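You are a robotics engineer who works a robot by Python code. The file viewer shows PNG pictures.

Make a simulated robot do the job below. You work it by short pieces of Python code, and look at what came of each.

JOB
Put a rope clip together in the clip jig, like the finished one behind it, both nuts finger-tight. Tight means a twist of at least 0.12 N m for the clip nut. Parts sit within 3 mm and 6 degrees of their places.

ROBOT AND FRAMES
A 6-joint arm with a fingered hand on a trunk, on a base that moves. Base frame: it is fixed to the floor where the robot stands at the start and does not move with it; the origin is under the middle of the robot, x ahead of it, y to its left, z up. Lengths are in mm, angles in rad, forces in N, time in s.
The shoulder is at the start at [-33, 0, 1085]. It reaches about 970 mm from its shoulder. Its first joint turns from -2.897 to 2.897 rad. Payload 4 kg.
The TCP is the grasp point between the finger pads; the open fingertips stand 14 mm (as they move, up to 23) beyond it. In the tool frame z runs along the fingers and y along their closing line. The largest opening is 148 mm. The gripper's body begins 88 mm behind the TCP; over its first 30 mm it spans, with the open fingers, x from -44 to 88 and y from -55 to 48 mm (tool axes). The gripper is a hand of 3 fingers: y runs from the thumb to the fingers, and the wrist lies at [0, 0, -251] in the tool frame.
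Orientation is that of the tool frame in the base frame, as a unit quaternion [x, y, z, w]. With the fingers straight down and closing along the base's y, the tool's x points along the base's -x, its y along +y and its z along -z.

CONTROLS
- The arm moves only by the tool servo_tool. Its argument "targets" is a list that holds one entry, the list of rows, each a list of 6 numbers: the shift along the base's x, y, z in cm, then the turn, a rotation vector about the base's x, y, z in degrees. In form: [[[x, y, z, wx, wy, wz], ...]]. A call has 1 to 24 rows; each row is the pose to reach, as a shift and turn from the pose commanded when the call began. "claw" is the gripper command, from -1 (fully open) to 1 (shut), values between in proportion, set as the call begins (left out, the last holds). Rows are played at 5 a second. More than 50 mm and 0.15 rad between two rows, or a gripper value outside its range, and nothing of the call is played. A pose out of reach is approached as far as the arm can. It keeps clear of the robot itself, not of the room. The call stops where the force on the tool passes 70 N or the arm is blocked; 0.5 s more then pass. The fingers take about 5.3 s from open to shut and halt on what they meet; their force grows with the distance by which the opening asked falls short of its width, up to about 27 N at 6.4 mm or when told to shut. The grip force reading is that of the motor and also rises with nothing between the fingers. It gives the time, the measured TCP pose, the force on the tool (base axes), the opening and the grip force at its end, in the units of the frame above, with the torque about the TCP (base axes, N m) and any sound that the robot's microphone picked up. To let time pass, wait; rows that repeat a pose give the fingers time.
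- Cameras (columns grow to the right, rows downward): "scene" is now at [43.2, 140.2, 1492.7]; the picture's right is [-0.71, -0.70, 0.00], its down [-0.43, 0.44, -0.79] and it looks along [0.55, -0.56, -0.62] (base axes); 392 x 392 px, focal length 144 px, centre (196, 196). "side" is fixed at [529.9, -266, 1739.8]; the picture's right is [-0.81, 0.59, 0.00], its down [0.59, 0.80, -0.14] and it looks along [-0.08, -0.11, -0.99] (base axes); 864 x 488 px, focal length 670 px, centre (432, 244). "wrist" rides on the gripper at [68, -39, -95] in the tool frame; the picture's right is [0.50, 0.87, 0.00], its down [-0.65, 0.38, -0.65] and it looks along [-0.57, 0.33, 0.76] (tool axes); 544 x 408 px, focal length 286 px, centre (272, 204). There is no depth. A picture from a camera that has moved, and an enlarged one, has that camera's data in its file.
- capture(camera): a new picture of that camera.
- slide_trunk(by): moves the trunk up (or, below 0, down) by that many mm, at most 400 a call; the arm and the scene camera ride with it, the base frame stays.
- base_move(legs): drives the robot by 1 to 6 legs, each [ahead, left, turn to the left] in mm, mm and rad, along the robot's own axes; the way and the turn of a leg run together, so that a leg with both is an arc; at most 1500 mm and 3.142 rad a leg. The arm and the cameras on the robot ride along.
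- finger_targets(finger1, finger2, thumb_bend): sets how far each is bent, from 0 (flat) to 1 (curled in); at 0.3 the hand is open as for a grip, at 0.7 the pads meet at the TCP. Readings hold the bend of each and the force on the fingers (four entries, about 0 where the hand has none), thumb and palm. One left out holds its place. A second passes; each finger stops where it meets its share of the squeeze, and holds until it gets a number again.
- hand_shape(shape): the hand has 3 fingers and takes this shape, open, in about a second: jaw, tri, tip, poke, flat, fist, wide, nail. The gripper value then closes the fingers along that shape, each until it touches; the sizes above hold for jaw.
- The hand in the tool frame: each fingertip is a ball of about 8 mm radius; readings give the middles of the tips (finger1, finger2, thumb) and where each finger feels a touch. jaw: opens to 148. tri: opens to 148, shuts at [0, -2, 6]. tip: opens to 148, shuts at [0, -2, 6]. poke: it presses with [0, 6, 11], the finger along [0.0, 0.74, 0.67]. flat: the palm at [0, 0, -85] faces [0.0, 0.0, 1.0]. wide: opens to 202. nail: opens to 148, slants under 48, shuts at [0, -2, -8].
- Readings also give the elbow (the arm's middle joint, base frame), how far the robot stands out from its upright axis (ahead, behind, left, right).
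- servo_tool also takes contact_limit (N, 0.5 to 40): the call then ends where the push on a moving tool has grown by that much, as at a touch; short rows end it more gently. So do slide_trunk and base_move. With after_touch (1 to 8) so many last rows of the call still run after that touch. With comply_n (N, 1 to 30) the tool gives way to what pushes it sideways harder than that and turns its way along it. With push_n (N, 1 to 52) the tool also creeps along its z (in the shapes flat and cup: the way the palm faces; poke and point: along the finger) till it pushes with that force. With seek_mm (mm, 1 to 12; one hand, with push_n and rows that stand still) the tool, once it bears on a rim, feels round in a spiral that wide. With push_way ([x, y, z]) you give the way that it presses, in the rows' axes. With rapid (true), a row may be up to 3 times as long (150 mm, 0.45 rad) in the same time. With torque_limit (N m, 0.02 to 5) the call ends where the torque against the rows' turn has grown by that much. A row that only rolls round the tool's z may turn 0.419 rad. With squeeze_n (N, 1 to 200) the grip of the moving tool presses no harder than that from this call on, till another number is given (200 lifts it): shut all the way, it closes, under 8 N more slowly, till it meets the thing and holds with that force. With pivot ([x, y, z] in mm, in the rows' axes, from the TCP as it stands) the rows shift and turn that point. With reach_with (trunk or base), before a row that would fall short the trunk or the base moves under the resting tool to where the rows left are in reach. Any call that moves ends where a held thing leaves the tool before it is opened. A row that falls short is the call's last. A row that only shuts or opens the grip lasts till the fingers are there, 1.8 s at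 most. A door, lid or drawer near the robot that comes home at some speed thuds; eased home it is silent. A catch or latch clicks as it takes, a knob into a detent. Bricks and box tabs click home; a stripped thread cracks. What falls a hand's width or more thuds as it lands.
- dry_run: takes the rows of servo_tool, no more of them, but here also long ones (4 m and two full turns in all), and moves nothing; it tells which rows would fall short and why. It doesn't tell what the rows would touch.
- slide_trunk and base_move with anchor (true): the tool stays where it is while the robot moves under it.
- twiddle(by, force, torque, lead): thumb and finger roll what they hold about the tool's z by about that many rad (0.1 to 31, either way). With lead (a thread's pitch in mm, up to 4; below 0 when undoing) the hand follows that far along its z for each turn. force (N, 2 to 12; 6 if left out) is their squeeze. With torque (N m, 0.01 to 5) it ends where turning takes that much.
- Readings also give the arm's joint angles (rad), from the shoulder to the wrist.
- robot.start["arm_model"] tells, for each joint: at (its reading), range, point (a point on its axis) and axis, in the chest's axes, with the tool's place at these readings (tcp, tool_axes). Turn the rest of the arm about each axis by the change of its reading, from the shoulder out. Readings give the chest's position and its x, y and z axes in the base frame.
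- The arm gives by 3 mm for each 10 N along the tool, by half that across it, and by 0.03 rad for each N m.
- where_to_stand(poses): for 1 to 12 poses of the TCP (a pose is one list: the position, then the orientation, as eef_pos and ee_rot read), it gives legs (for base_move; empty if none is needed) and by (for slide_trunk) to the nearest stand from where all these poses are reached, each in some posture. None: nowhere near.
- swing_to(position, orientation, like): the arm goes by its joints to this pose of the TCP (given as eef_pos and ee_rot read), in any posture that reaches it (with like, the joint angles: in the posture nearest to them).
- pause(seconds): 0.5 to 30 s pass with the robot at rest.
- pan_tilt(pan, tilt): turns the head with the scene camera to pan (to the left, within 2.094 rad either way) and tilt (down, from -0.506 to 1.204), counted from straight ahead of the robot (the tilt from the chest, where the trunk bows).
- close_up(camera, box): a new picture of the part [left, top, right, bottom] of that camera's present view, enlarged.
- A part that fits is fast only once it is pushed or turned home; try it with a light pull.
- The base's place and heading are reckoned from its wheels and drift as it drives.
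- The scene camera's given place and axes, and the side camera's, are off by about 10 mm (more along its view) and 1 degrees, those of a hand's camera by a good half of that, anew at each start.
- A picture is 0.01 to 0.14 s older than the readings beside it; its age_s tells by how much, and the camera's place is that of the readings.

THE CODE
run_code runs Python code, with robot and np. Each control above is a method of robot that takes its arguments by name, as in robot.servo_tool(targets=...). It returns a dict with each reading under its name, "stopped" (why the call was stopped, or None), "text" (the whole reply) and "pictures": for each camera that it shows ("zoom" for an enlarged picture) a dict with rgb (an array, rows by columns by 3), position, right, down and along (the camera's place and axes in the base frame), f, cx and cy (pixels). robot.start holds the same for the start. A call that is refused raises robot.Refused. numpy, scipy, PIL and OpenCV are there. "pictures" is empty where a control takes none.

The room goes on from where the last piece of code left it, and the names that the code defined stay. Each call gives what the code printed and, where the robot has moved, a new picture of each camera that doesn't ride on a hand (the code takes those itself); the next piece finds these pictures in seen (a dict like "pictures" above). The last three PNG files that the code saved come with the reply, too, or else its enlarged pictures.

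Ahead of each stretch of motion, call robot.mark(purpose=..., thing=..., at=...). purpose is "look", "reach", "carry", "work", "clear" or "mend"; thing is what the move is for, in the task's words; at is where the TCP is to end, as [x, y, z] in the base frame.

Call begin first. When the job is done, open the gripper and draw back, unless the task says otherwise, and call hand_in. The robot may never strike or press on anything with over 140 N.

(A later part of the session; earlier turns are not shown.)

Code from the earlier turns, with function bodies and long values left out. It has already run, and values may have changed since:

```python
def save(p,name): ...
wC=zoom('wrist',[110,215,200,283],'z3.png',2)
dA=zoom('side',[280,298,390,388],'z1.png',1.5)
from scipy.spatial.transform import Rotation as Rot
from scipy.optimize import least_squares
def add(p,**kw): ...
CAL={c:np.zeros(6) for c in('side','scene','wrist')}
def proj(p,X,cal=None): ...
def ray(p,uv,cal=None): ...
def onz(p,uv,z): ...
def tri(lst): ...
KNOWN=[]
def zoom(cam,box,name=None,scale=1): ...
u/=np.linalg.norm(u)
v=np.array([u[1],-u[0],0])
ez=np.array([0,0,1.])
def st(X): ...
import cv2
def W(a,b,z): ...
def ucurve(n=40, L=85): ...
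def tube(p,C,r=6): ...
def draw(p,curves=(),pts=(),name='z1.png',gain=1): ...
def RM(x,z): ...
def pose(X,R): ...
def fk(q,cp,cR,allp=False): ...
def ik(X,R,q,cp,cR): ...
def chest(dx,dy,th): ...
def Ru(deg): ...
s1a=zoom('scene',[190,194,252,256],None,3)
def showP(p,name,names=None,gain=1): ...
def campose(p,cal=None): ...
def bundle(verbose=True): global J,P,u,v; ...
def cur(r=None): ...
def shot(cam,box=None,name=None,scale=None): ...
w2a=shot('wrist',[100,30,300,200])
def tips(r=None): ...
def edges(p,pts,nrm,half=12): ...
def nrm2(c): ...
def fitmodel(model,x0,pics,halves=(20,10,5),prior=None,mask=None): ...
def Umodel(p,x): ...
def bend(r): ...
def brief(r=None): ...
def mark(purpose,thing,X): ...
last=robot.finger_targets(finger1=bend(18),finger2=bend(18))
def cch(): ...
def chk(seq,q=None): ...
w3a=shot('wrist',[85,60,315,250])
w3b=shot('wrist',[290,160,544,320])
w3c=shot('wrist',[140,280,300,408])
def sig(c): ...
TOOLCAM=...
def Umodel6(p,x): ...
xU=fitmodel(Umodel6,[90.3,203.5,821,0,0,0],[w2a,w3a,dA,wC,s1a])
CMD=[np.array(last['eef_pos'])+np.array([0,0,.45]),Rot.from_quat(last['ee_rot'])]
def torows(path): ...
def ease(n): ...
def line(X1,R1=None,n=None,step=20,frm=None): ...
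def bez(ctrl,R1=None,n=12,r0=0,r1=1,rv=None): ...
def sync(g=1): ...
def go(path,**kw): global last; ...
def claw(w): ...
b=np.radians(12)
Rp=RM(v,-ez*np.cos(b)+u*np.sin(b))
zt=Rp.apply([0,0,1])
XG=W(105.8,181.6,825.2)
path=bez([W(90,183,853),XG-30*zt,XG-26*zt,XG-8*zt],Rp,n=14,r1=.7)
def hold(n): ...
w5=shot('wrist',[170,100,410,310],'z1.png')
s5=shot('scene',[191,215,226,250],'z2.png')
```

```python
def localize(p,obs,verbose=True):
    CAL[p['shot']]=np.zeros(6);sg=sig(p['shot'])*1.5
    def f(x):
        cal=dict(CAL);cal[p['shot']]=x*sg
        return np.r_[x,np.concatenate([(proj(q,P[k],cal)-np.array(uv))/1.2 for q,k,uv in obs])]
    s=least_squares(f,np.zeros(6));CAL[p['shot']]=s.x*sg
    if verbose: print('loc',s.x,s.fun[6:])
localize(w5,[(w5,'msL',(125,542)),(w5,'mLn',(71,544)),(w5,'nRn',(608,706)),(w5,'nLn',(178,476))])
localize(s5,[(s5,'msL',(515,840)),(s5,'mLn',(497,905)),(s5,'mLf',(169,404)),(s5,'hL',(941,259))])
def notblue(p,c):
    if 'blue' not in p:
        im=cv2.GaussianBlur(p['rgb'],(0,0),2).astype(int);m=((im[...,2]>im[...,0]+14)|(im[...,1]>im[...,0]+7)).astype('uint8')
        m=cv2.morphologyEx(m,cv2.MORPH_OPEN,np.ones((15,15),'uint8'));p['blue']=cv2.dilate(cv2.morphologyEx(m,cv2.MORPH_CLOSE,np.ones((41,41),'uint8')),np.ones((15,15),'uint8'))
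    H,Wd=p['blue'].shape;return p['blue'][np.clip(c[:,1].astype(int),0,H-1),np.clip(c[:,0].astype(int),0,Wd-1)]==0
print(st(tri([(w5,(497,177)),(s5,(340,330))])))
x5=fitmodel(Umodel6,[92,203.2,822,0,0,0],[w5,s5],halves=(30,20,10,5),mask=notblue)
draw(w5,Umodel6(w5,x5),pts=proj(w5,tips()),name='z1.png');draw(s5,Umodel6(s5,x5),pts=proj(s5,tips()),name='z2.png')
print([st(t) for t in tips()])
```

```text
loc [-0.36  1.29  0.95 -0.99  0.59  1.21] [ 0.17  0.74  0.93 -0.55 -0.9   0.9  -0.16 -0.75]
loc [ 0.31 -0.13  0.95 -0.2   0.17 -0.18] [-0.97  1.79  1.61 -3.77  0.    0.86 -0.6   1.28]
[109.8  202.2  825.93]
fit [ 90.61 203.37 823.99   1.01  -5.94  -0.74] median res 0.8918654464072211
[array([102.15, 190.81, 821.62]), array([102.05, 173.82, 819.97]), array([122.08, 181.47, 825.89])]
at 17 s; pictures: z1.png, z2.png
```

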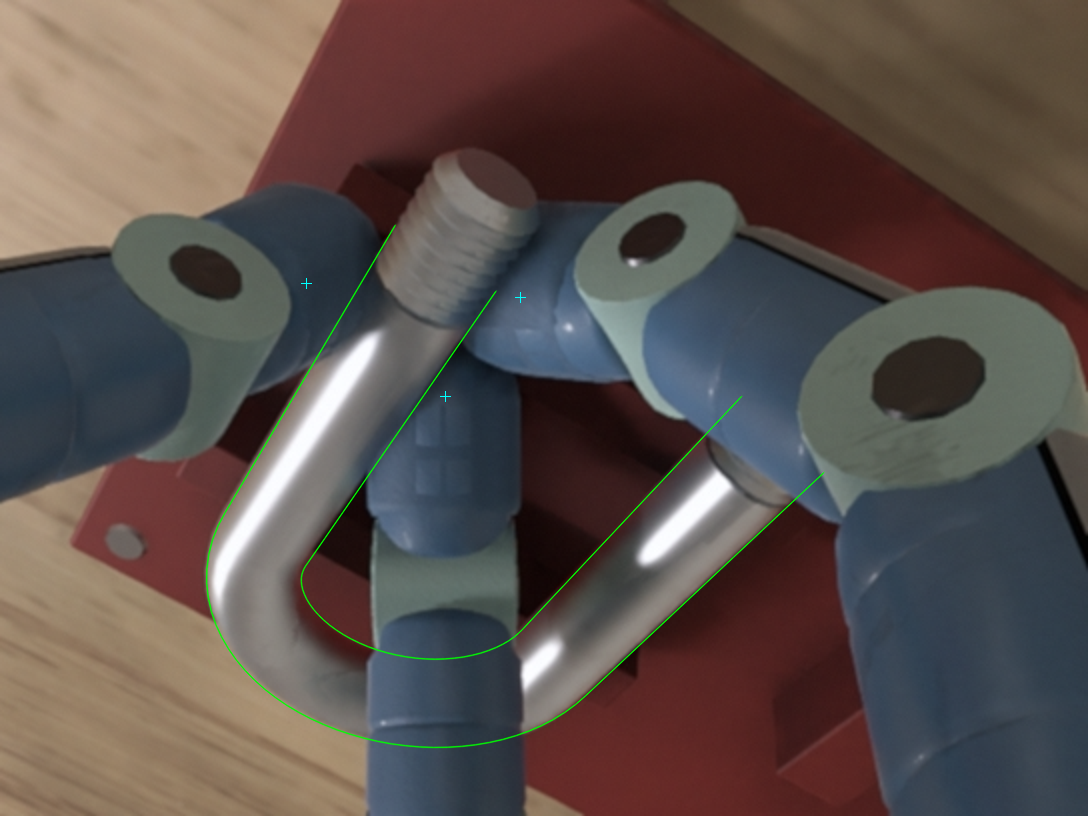

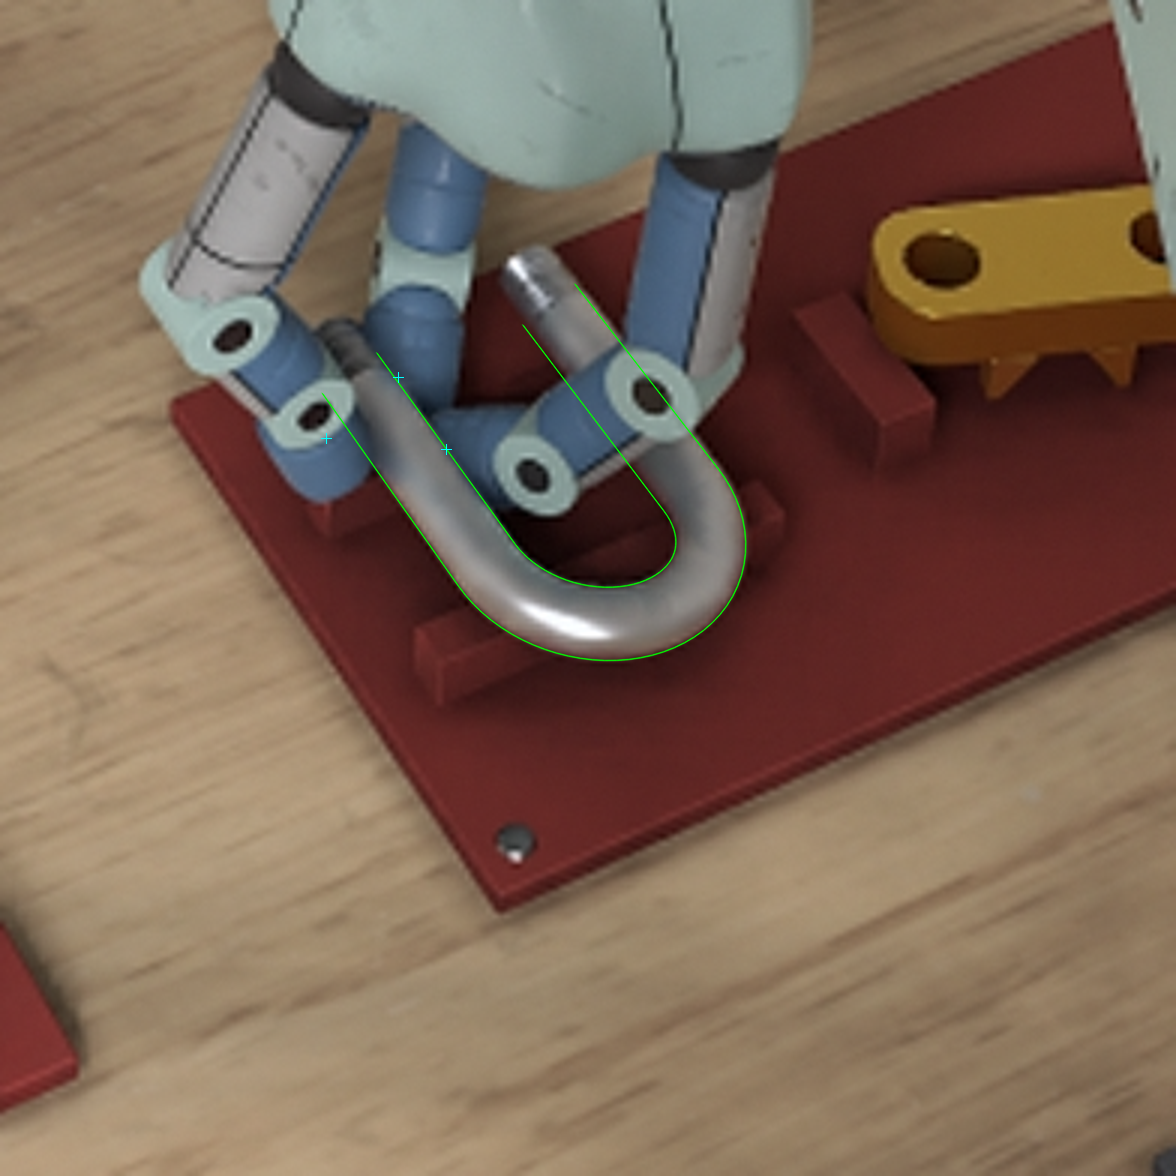

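```python
mark('carry','U-bolt into the clip jig',W(15,0,875))
go(line(CMD[0]+20*ez,n=6))
w6=shot('wrist',[170,100,410,310],'z1.png');s6=shot('scene',[191,213,226,248],'z2.png')
```

```text
err [-1.42 -0.35 -0.5 ] [-0.09  0.01 -0.09]
t 18.5 st [103.89 181.45 844.8 ] x [-0.001, 1.0, 0.003] z [0.204, 0.003, -0.979] F [ 0.25 -0.19 -1.2 ] T [0.01, 0.01, 0.03] w 8.2 g 20.0 stop None
    [0.7, 0.7, 0.64] [0.0, 0.0, 0.0, 0.0, 0.7, 0.0] [[7.2, 2.8, 6.8], [-5.6, 3.6, 7.3], [-0.2, -18.4, 5.9]]
    touch: [-, -, [-0.6, -13.1, 0.1]]
at 18 s; pictures: scene, side, z1.png, z2.png
```

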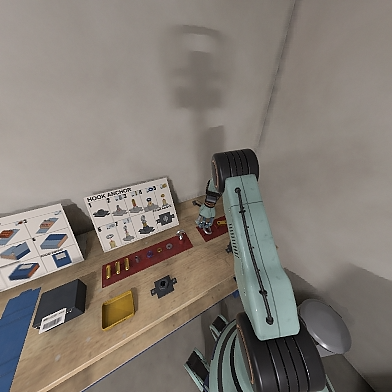

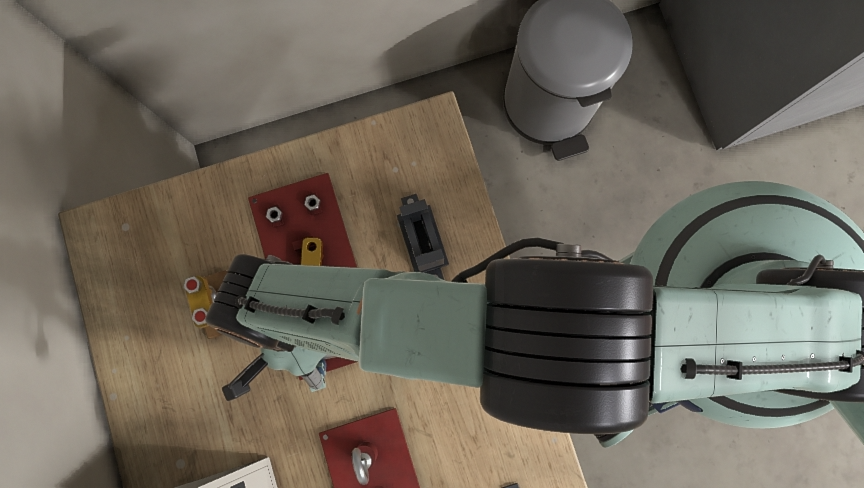

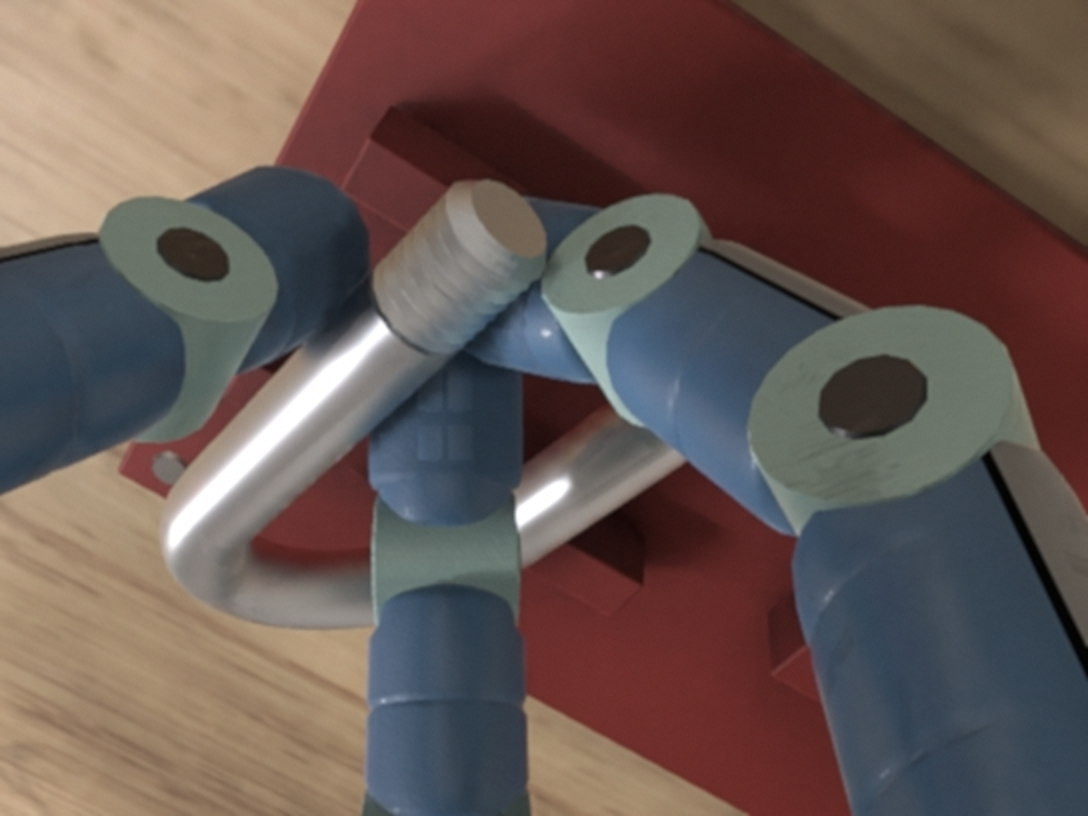

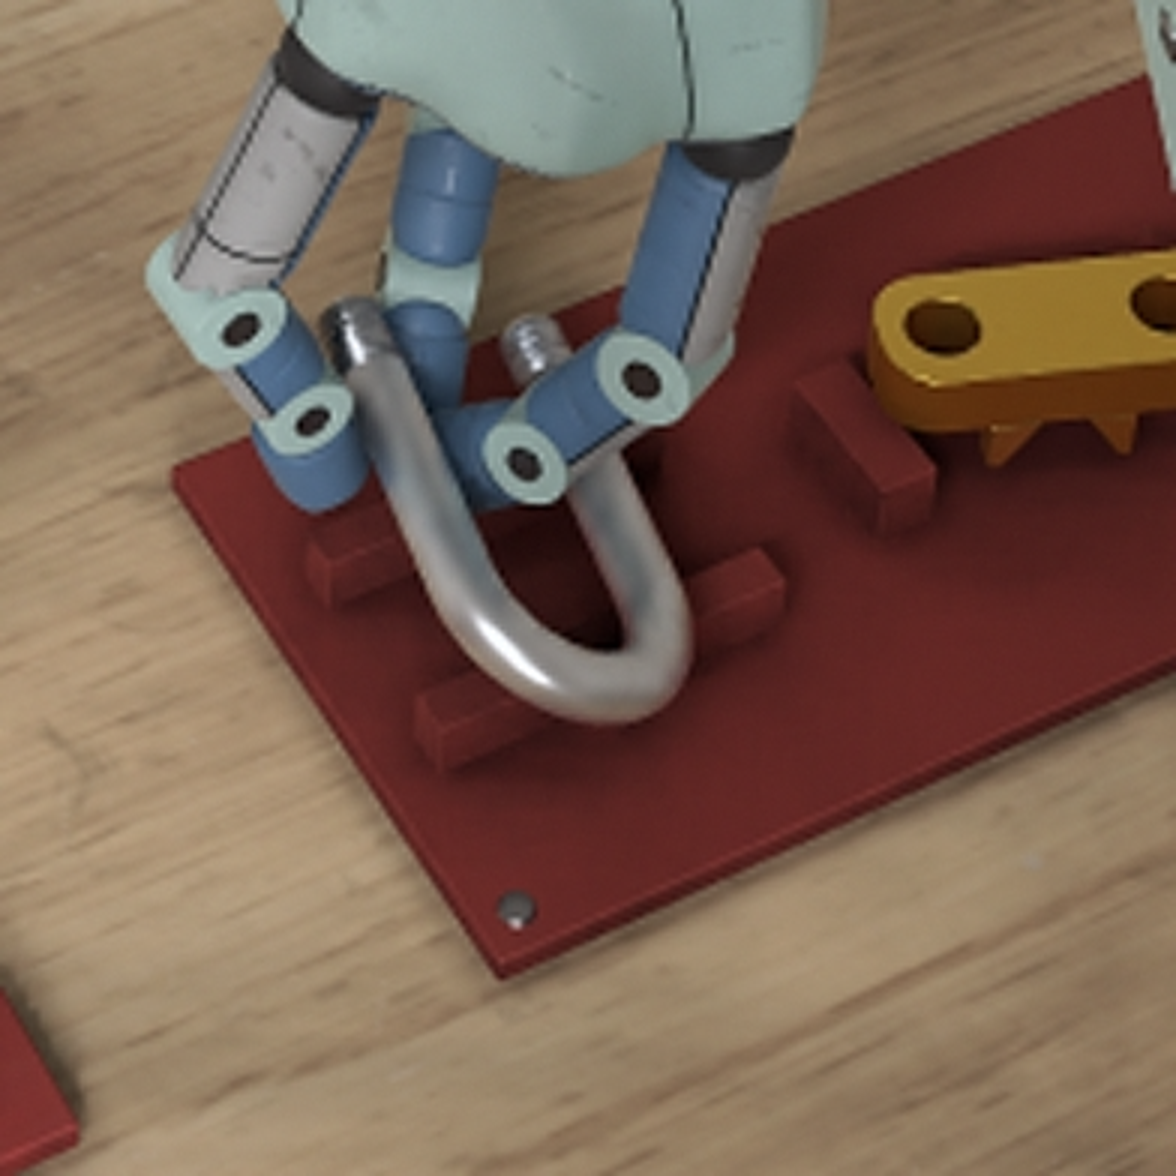

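```python
X1=CMD[0]-13.5*ez
mark('mend','U-bolt of the rope clip',X1)
go(line(X1,n=6),contact_limit=5)
go(hold(2),claw=claw(36))
w7=shot('wrist',[160,100,400,310],'z1.png');s7=shot('scene',[191,213,226,248],'z2.png')
showP(w7,'z1.png',gain=1.3);showP(s7,'z2.png')
```

```text
err [ 1.09 -0.62  0.85] [-0.07 -0.01  0.05]
t 20.2 st [105.98 181.07 832.5 ] x [0.001, 1.0, 0.003] z [0.204, 0.003, -0.979] F [-0.13  0.25  0.7 ] T [0.0, 0.01, 0.02] w 6.0 g 14.2 stop None
    [0.72, 0.72, 0.67] [0.1, 0.0, 0.0, 0.0, 0.1, 0.0] [[5.0, -0.2, 3.9], [-5.2, -0.2, 5.7], [0.4, -8.6, 2.8]]
err [ 0.89 -0.37  0.8 ] [-0.04  0.01 -0.08]
t 21.7 st [106.11 181.14 832.7 ] x [-0.001, 1.0, 0.003] z [0.204, 0.003, -0.979] F [0.35 0.1  0.9 ] T [-0.01, 0.03, -0.06] w 35.4 g 0.1 stop None
    [0.6, 0.61, 0.61] [0.0, 1.1, 0.1, 0.0, 0.0, 0.0] [[22.4, 13.3, 5.4], [-22.5, 11.7, 5.9], [0.7, -26.0, 6.3]]
    mean force: [0.51, 0.25, 0.42]
    touch: [-, [-37.7, 25.4, -1.7], -]
z1.png [('fLf', (383, 186)), ('fLn', (354, 238)), ('fRf', (858, 478)), ('fRn', (815, 517)), ('mLn', (131, 517)), ('msL', (183, 517)), ('nLf', (256, 412)), ('nLn', (235, 449)), ('nRn', (643, 674))]
z2.png [('fLf', (308, 535)), ('fLn', (330, 569)), ('fRf', (642, 396)), ('fRn', (665, 426)), ('hL', (943, 328)), ('hR', (1168, 305)), ('mLf', (172, 473)), ('mLn', (502, 968)), ('msL', (517, 909)), ('nLf', (420, 698)), ('nLn', (443, 733)), ('nRn', (785, 583))]
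at 22 s; pictures: scene, side, z1.png, z2.png
```

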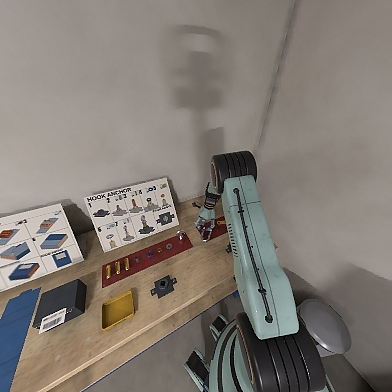

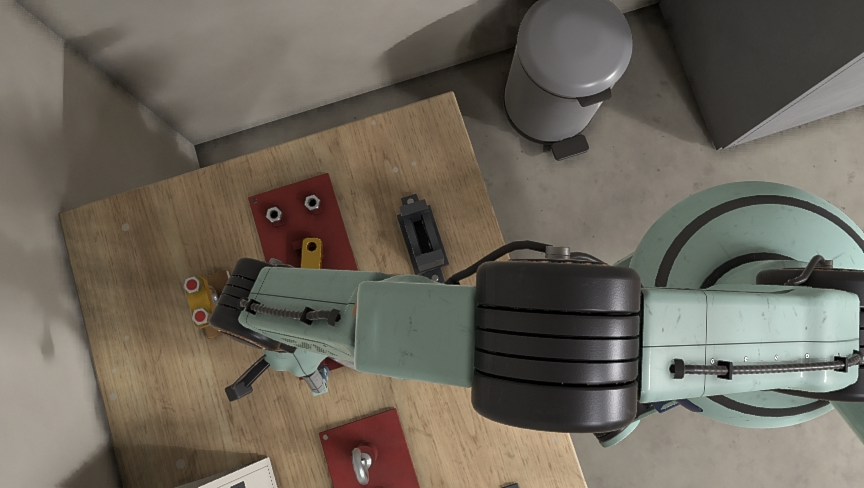

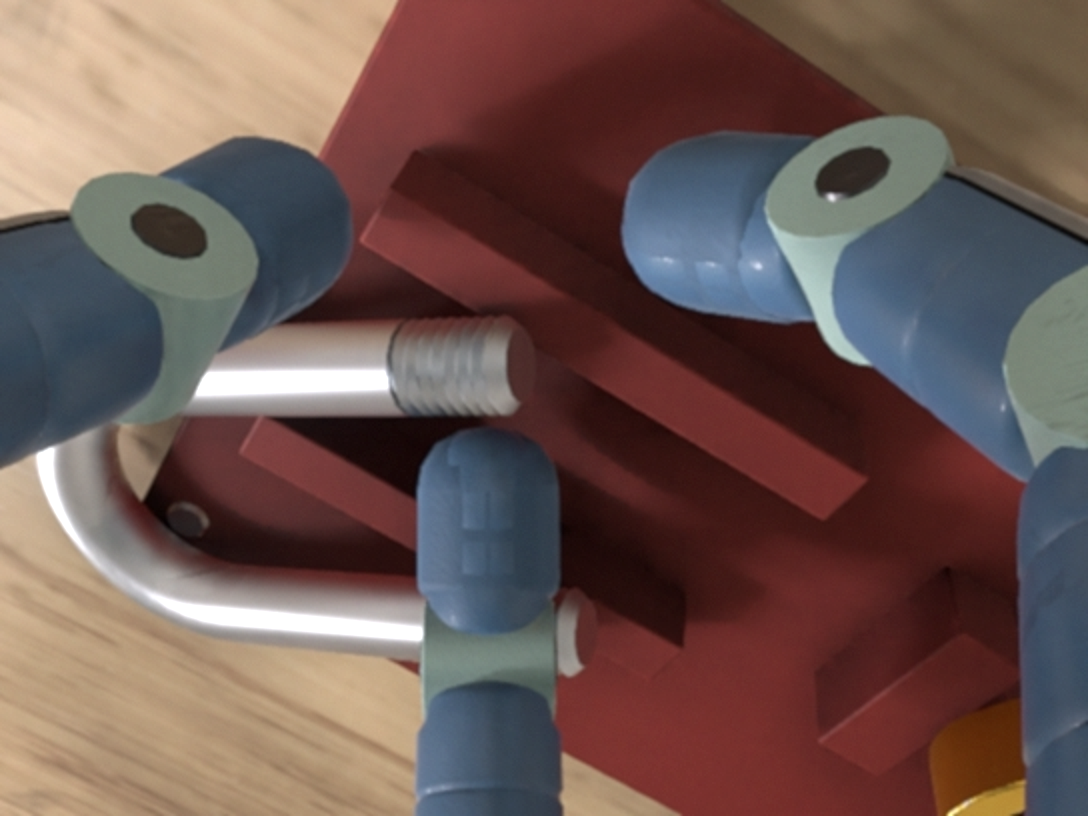

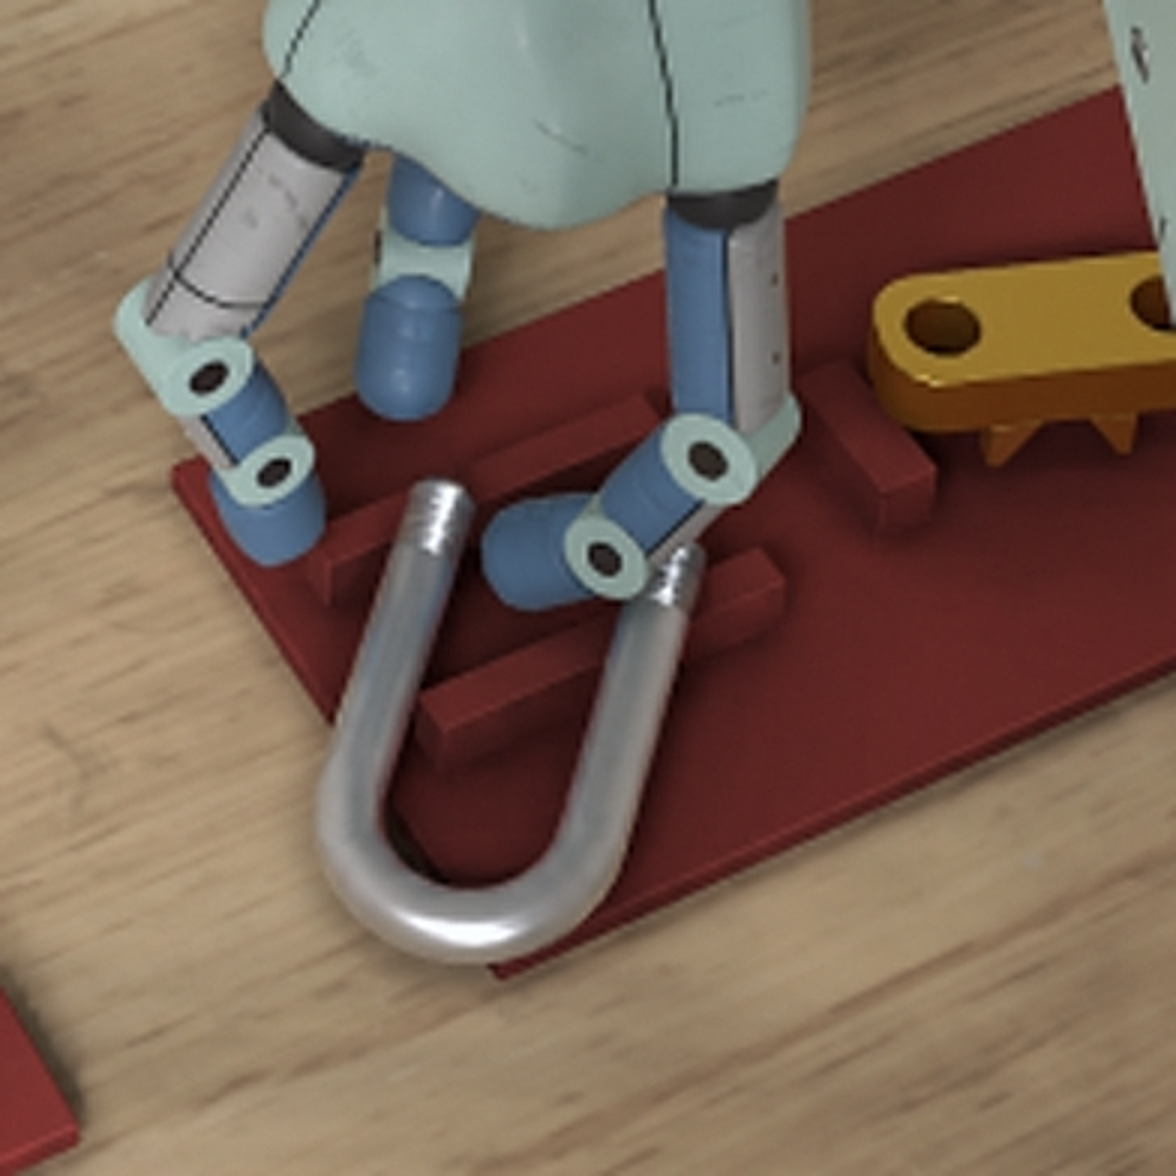

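```python
localize(w7,[(w7,'msL',(188,520)),(w7,'fLf',(390,190)),(w7,'fLn',(360,241)),(w7,'fRf',(867,481)),(w7,'fRn',(824,520)),(w7,'nLn',(239,453)),(w7,'nRn',(649,677))])
localize(s7,[(s7,'mLn',(501,972)),(s7,'mLf',(172,473)),(s7,'hL',(943,327)),(s7,'nRn',(785,583)),(s7,'nLn',(441,735))])
tL=st(tri([(w7,(522,363)),(s7,(444,492))]));tR=st(tri([(w7,(587,632)),(s7,(676,556))]));print(tL,tR)
def Umodel7(p,x):
    R=Rot.from_euler('ZXY',x[3:6],degrees=True).as_matrix();C=W(*x[:3])+(ucurve(L=84.9)@R.T)@np.array([u,v,ez]);return tube(p,C[2:-2],6)
x7=fitmodel(Umodel7,list((tL+tR)/2)+[37,8,0],[w7,s7],halves=(40,30,20,10,5),mask=notblue)
draw(w7,Umodel7(w7,x7),pts=proj(w7,tips()),name='z1.png');draw(s7,Umodel7(s7,x7),pts=proj(s7,tips()),name='z2.png')
R=Rot.from_euler('ZXY',x7[3:6],degrees=True).as_matrix();print((x7[:3]+ucurve(L=84.9)@R.T)[[0,4,8,11,21,31,41,50,54,58,61]])
```

```text
loc [-0.88 -0.68  0.63 -0.22 -0.3   0.59] [-0.39  0.27 -0.22 -0.79 -0.05  0.16 -0.4  -0.16 -0.66  0.39  1.29 -0.48  0.35  0.69]
loc [ 0.32 -0.22  0.99 -0.05  0.07  0.3 ] [ 0.55 -2.39 -0.62  0.63 -0.39  1.51 -0.46  0.85  0.94 -0.44]
[100.61 178.12 821.55] [ 71.64 146.5  822.48]
fit [ 91.9  165.79 838.11  29.45  20.09   0.68] median res 1.6466402268224747
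[[ 73.65 155.39 838.35]
 [ 83.38 138.17 831.11]
 [ 93.1  120.95 823.88]
 [100.39 108.04 818.46]
 [112.99  98.85 813.18]
 [129.05 101.69 811.  ]
 [138.72 114.83 813.26]
 [136.87 128.83 817.99]
 [127.15 146.05 825.22]
 [117.43 163.27 832.45]
 [110.14 176.18 837.88]]
at 22 s; pictures: z1.png, z2.png
```

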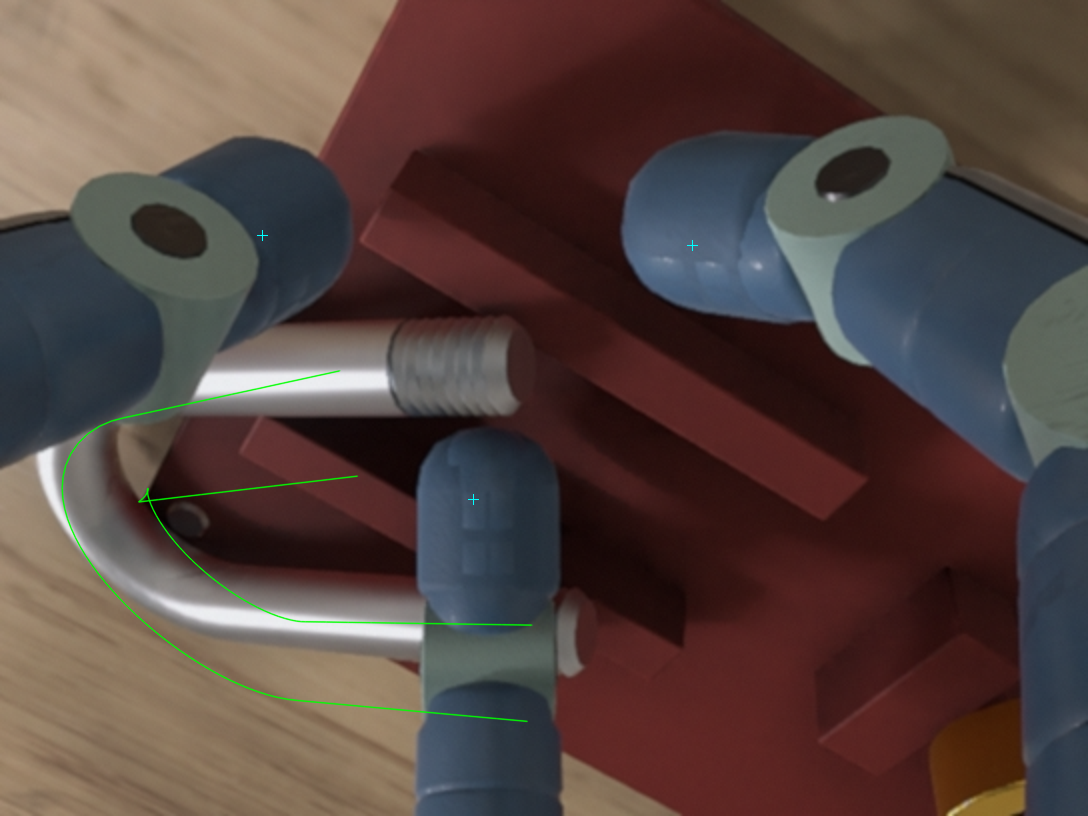

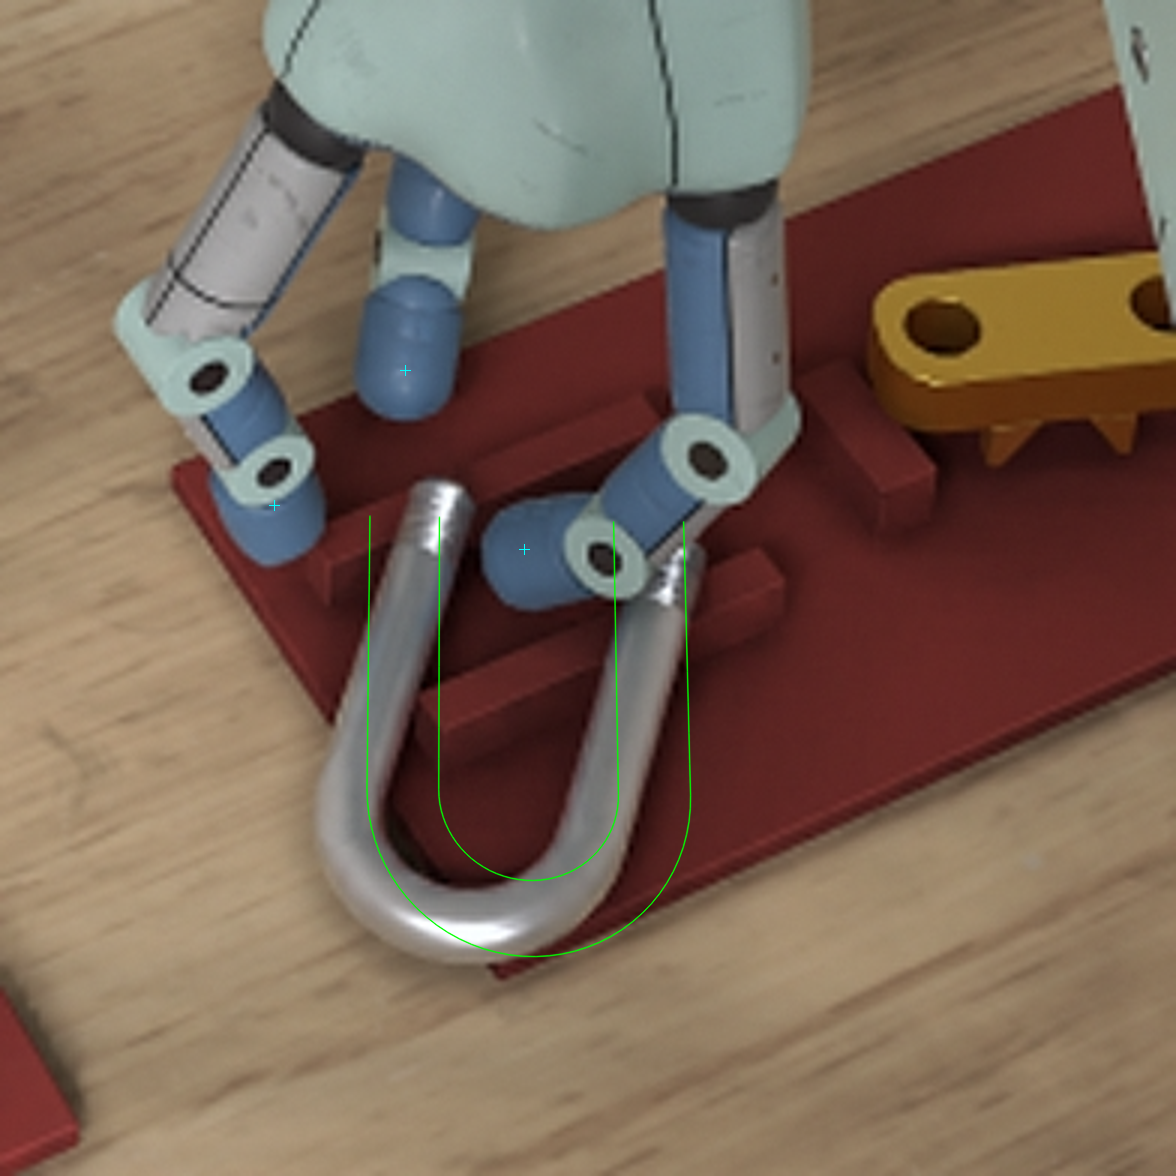

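```python
x7=fitmodel(Umodel7,list((tL+tR)/2)+[47.5,2,0],[w7,s7],halves=(20,10,5),mask=notblue,prior=[2,2,2,3,5,5])
draw(w7,Umodel7(w7,x7),pts=proj(w7,tips()),name='z1.png');draw(s7,Umodel7(s7,x7),pts=proj(s7,tips()),name='z2.png')
R=Rot.from_euler('ZXY',x7[3:6],degrees=True).as_matrix();print((x7[:3]+ucurve(L=84.9)@R.T)[[0,4,8,11,21,31,41,50,54,58,61]]);print('com',x7[:3]+R@[0,-44.5,0]);print([st(t) for t in tips()])
```

```text
fit [ 89.56 159.94 817.86  44.44  -0.48   2.24] median res 1.07859222420464
[[ 74.57 145.26 818.68]
 [ 89.31 130.22 818.85]
 [104.05 115.19 819.03]
 [115.11 103.92 819.16]
 [130.32  97.62 819.03]
 [145.39 104.22 818.48]
 [151.06 119.66 817.84]
 [145.08 133.29 817.52]
 [130.34 148.33 817.34]
 [115.6  163.36 817.16]
 [104.54 174.63 817.03]]
com [120.71 128.17 818.23]
[array([ 94.17, 203.55, 824.77]), array([ 95.88, 158.66, 824.46]), array([132.85, 181.86, 831.84])]
at 22 s; pictures: z1.png, z2.png
```

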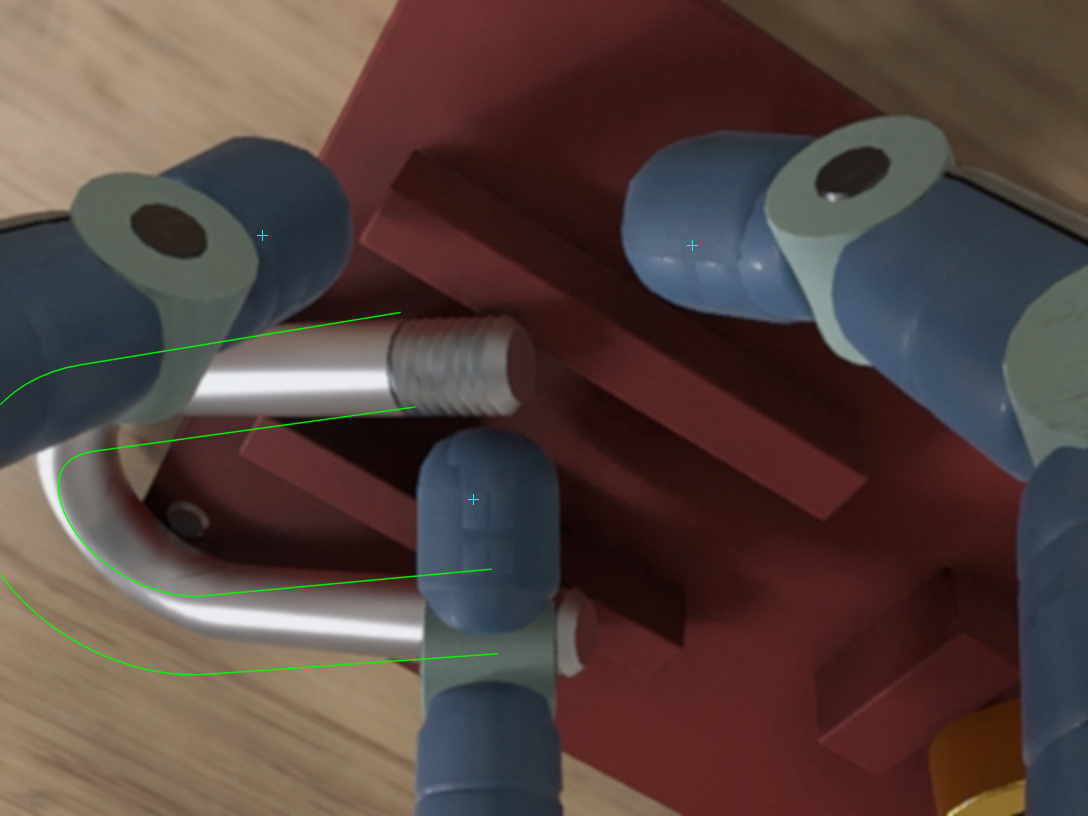

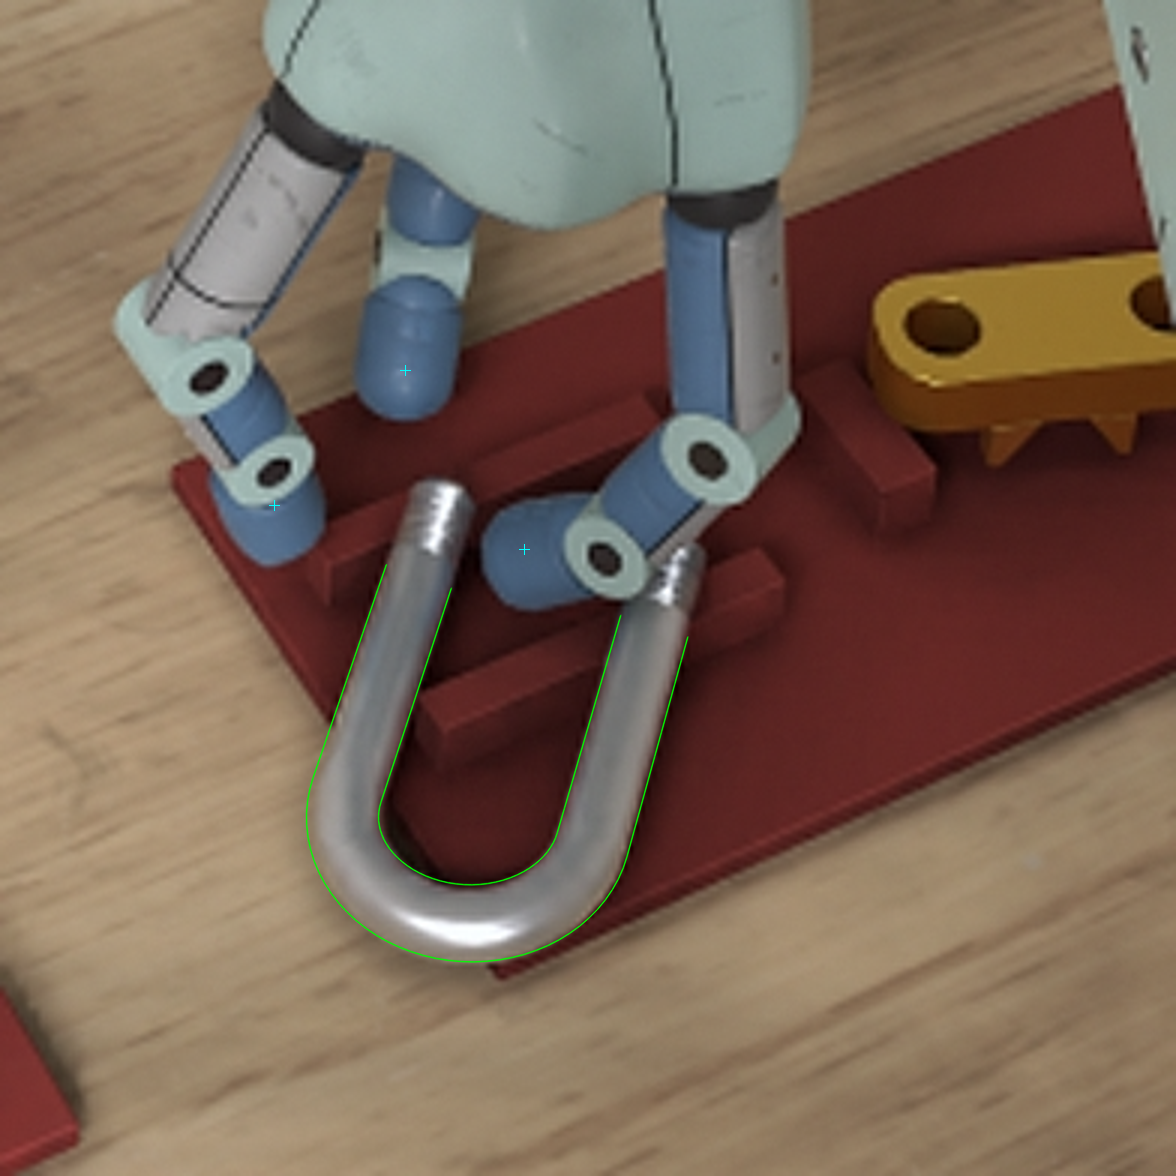

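```python
def ufine(L=84.9):
    return np.array([(-21,-t,0) for t in np.linspace(0,L-27,120)]+[(-21*np.cos(a),-(L-27)-21*np.sin(a),0) for a in np.linspace(0,np.pi,140)[1:-1]]+[(21,-t,0) for t in np.linspace(L-27,0,120)])
UF=ufine()
def Uworld(x,pts): return W(*x[:3])+(np.array(pts)@Rot.from_euler('ZXY',x[3:6],degrees=True).as_matrix().T)@np.array([u,v,ez])
def fitU(x0,sil,tipobs=(),world=None):
    world=world or Uworld
    rays=[ray(p,uv) for p,l in sil for uv in l];tr=[(ray(p,uv),s) for p,s,uv in tipobs]
    def f(x):
        C=world(x,UF);r=[np.linalg.norm(np.cross(C-c,d),axis=1).min()-6 for c,d in rays]
        for (c,d),s in tr: r+=list(np.cross(world(x,[(21*s,0,0)])[0]-c,d))
        return np.array(r)
    s=least_squares(f,x0,loss='soft_l1',f_scale=.4);print('U',s.x,'res',s.fun);return s.x
x7=fitU([86,162,822,46,8,0],[(w7,[(300,322),(370,320),(200,416),(370,416),(118,440),(140,505),(230,566),(400,577),(37,470),(75,550),(160,622),(260,645),(400,659)]),(s7,[(395,545),(350,690),(318,790),(325,870),(385,940),(470,963),(560,940),(625,860),(660,735),(688,620),(455,565),(420,690),(385,800),(410,868),(470,887),(540,865),(575,770),(620,620)])],[(w7,1,(522,363)),(w7,-1,(587,632))])
draw(w7,Umodel7(w7,x7),name='z1.png')
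print([st(a) for a in Uworld(x7,ucurve(L=84.9)[[0,4,8,11,21,31,41,50,54,58,61]])],st(Uworld(x7,[(0,-44.5,0)])[0]))
```

```text
U [ 85.96 162.96 822.46  45.26   9.57   3.92] res [ 0.25  0.   -0.22  0.14 -0.06 -0.24  0.06  0.01 -0.1   0.03  0.04 -0.48 -0.2  -0.47 -0.68 -0.47 -0.19 -0.13 -0.3  -0.02 -0.14 -0.02 -0.53 -0.53  0.07 -0.14
  0.    0.29 -0.53  0.13 -0.32  0.07  0.14 -0.04  0.26  0.17 -0.29]
[array([ 71.39, 147.91, 823.87]), array([ 86.13, 133.3 , 820.37]), array([100.88, 118.68, 816.87]), array([111.94, 107.72, 814.25]), array([127.03, 101.83, 811.3 ]), array([141.8 , 108.81, 809.29]), array([147.18, 124.37, 809.46]), array([141.1 , 137.82, 811.42]), array([126.35, 152.43, 814.92]), array([111.6 , 167.05, 818.42]), array([100.54, 178.01, 821.04])] [117.13 132.07 815.06]
at 22 s; pictures: z1.png
```

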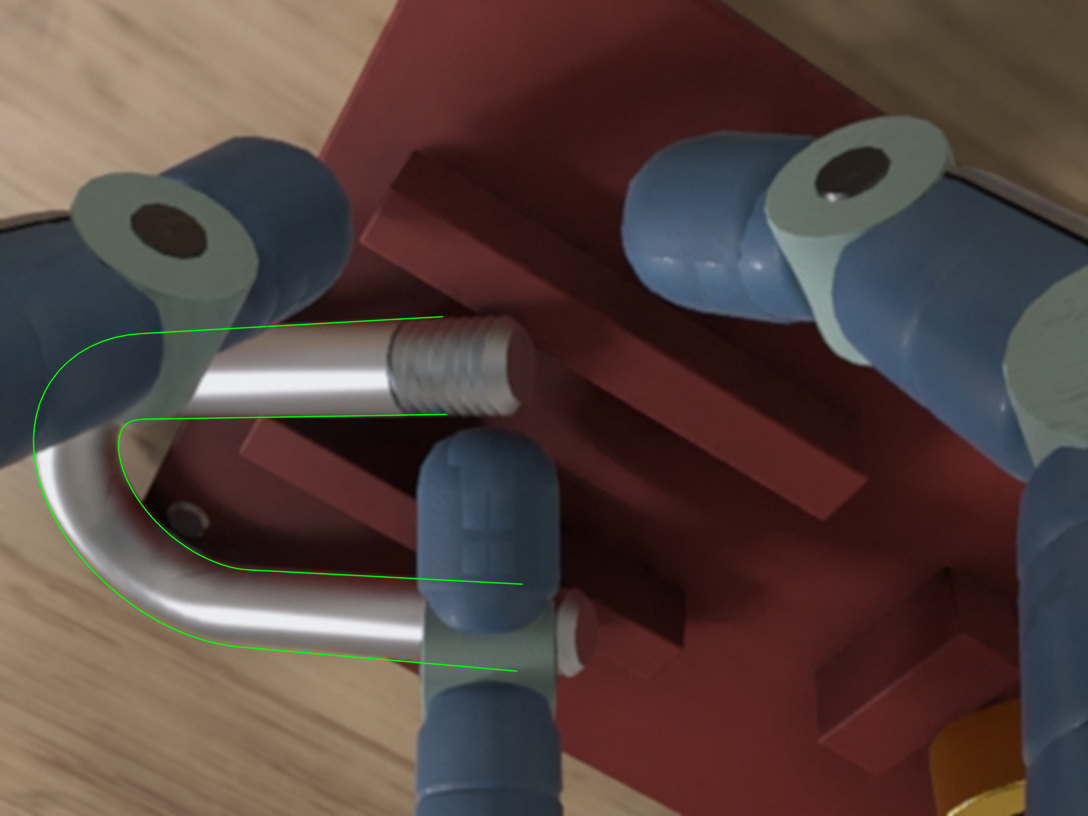

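```python
B3=np.array([u,v,ez]).T
def Uframe(x): return B3@Rot.from_euler('ZXY',x[3:6],degrees=True).as_matrix()
def gripU(x,s=26,rc=39.5,deep=0):
    F=Uframe(x);Xu=F[:,0];zt=-ez-Xu*(-ez@Xu);zt/=np.linalg.norm(zt)
    d1=F[:,1]-zt*(F[:,1]@zt);d1/=np.linalg.norm(d1)      # finger1's direction
    R=RM(d1,zt)*Rot.from_rotvec([0,0,-np.radians(30)])
    mid=Uworld(x,[(0,-s,0)])[0]
    return mid+d1*rc/2-zt*(6-deep),R
XG,RG_=gripU(x7);print(st(XG))
def tipsat(X,R,r): return [st(X+R.apply([r*np.cos(a),r*np.sin(a),6])) for a in np.radians([30,150,270])]
print(tipsat(XG,RG_,39.5),tipsat(XG,RG_,52))
mark('mend','U-bolt of the rope clip',XG)
go(line(CMD[0]+14*ez,n=3))
go(bez([CMD[0]+12*ez,XG+34*ez,XG+28*ez],RG_,n=9),claw=claw(88))
w8=shot('wrist',[130,70,410,310]);s8=shot('scene',[191,213,226,248])
showP(w8,'z1.png',gain=1.3);showP(s8,'z2.png')
```

```text
[ 90.27 158.95 824.12]
[array([ 61.62, 186.14, 818.14]), array([ 80.43, 120.4 , 820.44]), array([127.92, 169.43, 815.83])] [array([ 52.64, 194.84, 818.14]), array([ 77.4 , 108.29, 821.17]), array([139.93, 172.84, 815.1 ])]
err [-1.18 -0.29  0.26] [-0.05 -0.11 -0.07]
t 22.6 st [104.31 181.1  846.4 ] x [-0.001, 1.0, 0.005] z [0.204, 0.005, -0.979] F [-0.54  0.28  0.  ] T [0.04, -0.02, -0.01] w 35.7 g 0.1 stop None
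    [0.6, 0.6, 0.61] [0.1, 0.0, 0.1, 0.0, 0.0, 0.1] [[22.4, 13.3, 5.4], [-23.5, 12.4, 5.8], [0.7, -26.0, 6.3]]
err [ 0.46  0.64 -1.02] [ 0.22 -0.03  0.04]
t 24.7 st [ 90.74 159.58 851.1 ] x [-0.274, 0.961, -0.035] z [-0.043, -0.049, -0.998] F [ 0.79 -0.47 -0.7 ] T [0.01, 0.0, -0.01] w 87.8 g 0.0 stop None
    [0.46, 0.47, 0.46] [0.0, 0.0, 0.0, 0.1, 0.1, 0.0] [[45.3, 25.3, 5.9], [-44.3, 25.7, 6.0], [-0.9, -52.9, 6.3]]
z1.png [('bLn', (534, 799)), ('fLf', (305, 42)), ('fLn', (301, 104)), ('fRf', (814, 160)), ('fRn', (789, 212)), ('hL', (1065, 413)), ('mLn', (229, 445)), ('msL', (269, 427)), ('nLf', (285, 301)), ('nLn', (282, 342)), ('nRn', (693, 413)), ('sL', (510, 755)), ('sR', (887, 792))]
z2.png [('fLf', (308, 534)), ('fLn', (330, 568)), ('fRf', (642, 395)), ('fRn', (665, 426)), ('hL', (943, 328)), ('hR', (1168, 305)), ('mLf', (172, 472)), ('mLn', (502, 968)), ('msL', (517, 909)), ('nLf', (420, 698)), ('nLn', (443, 733)), ('nRn', (785, 583))]
at 25 s; pictures: scene, side, z1.png, z2.png
```

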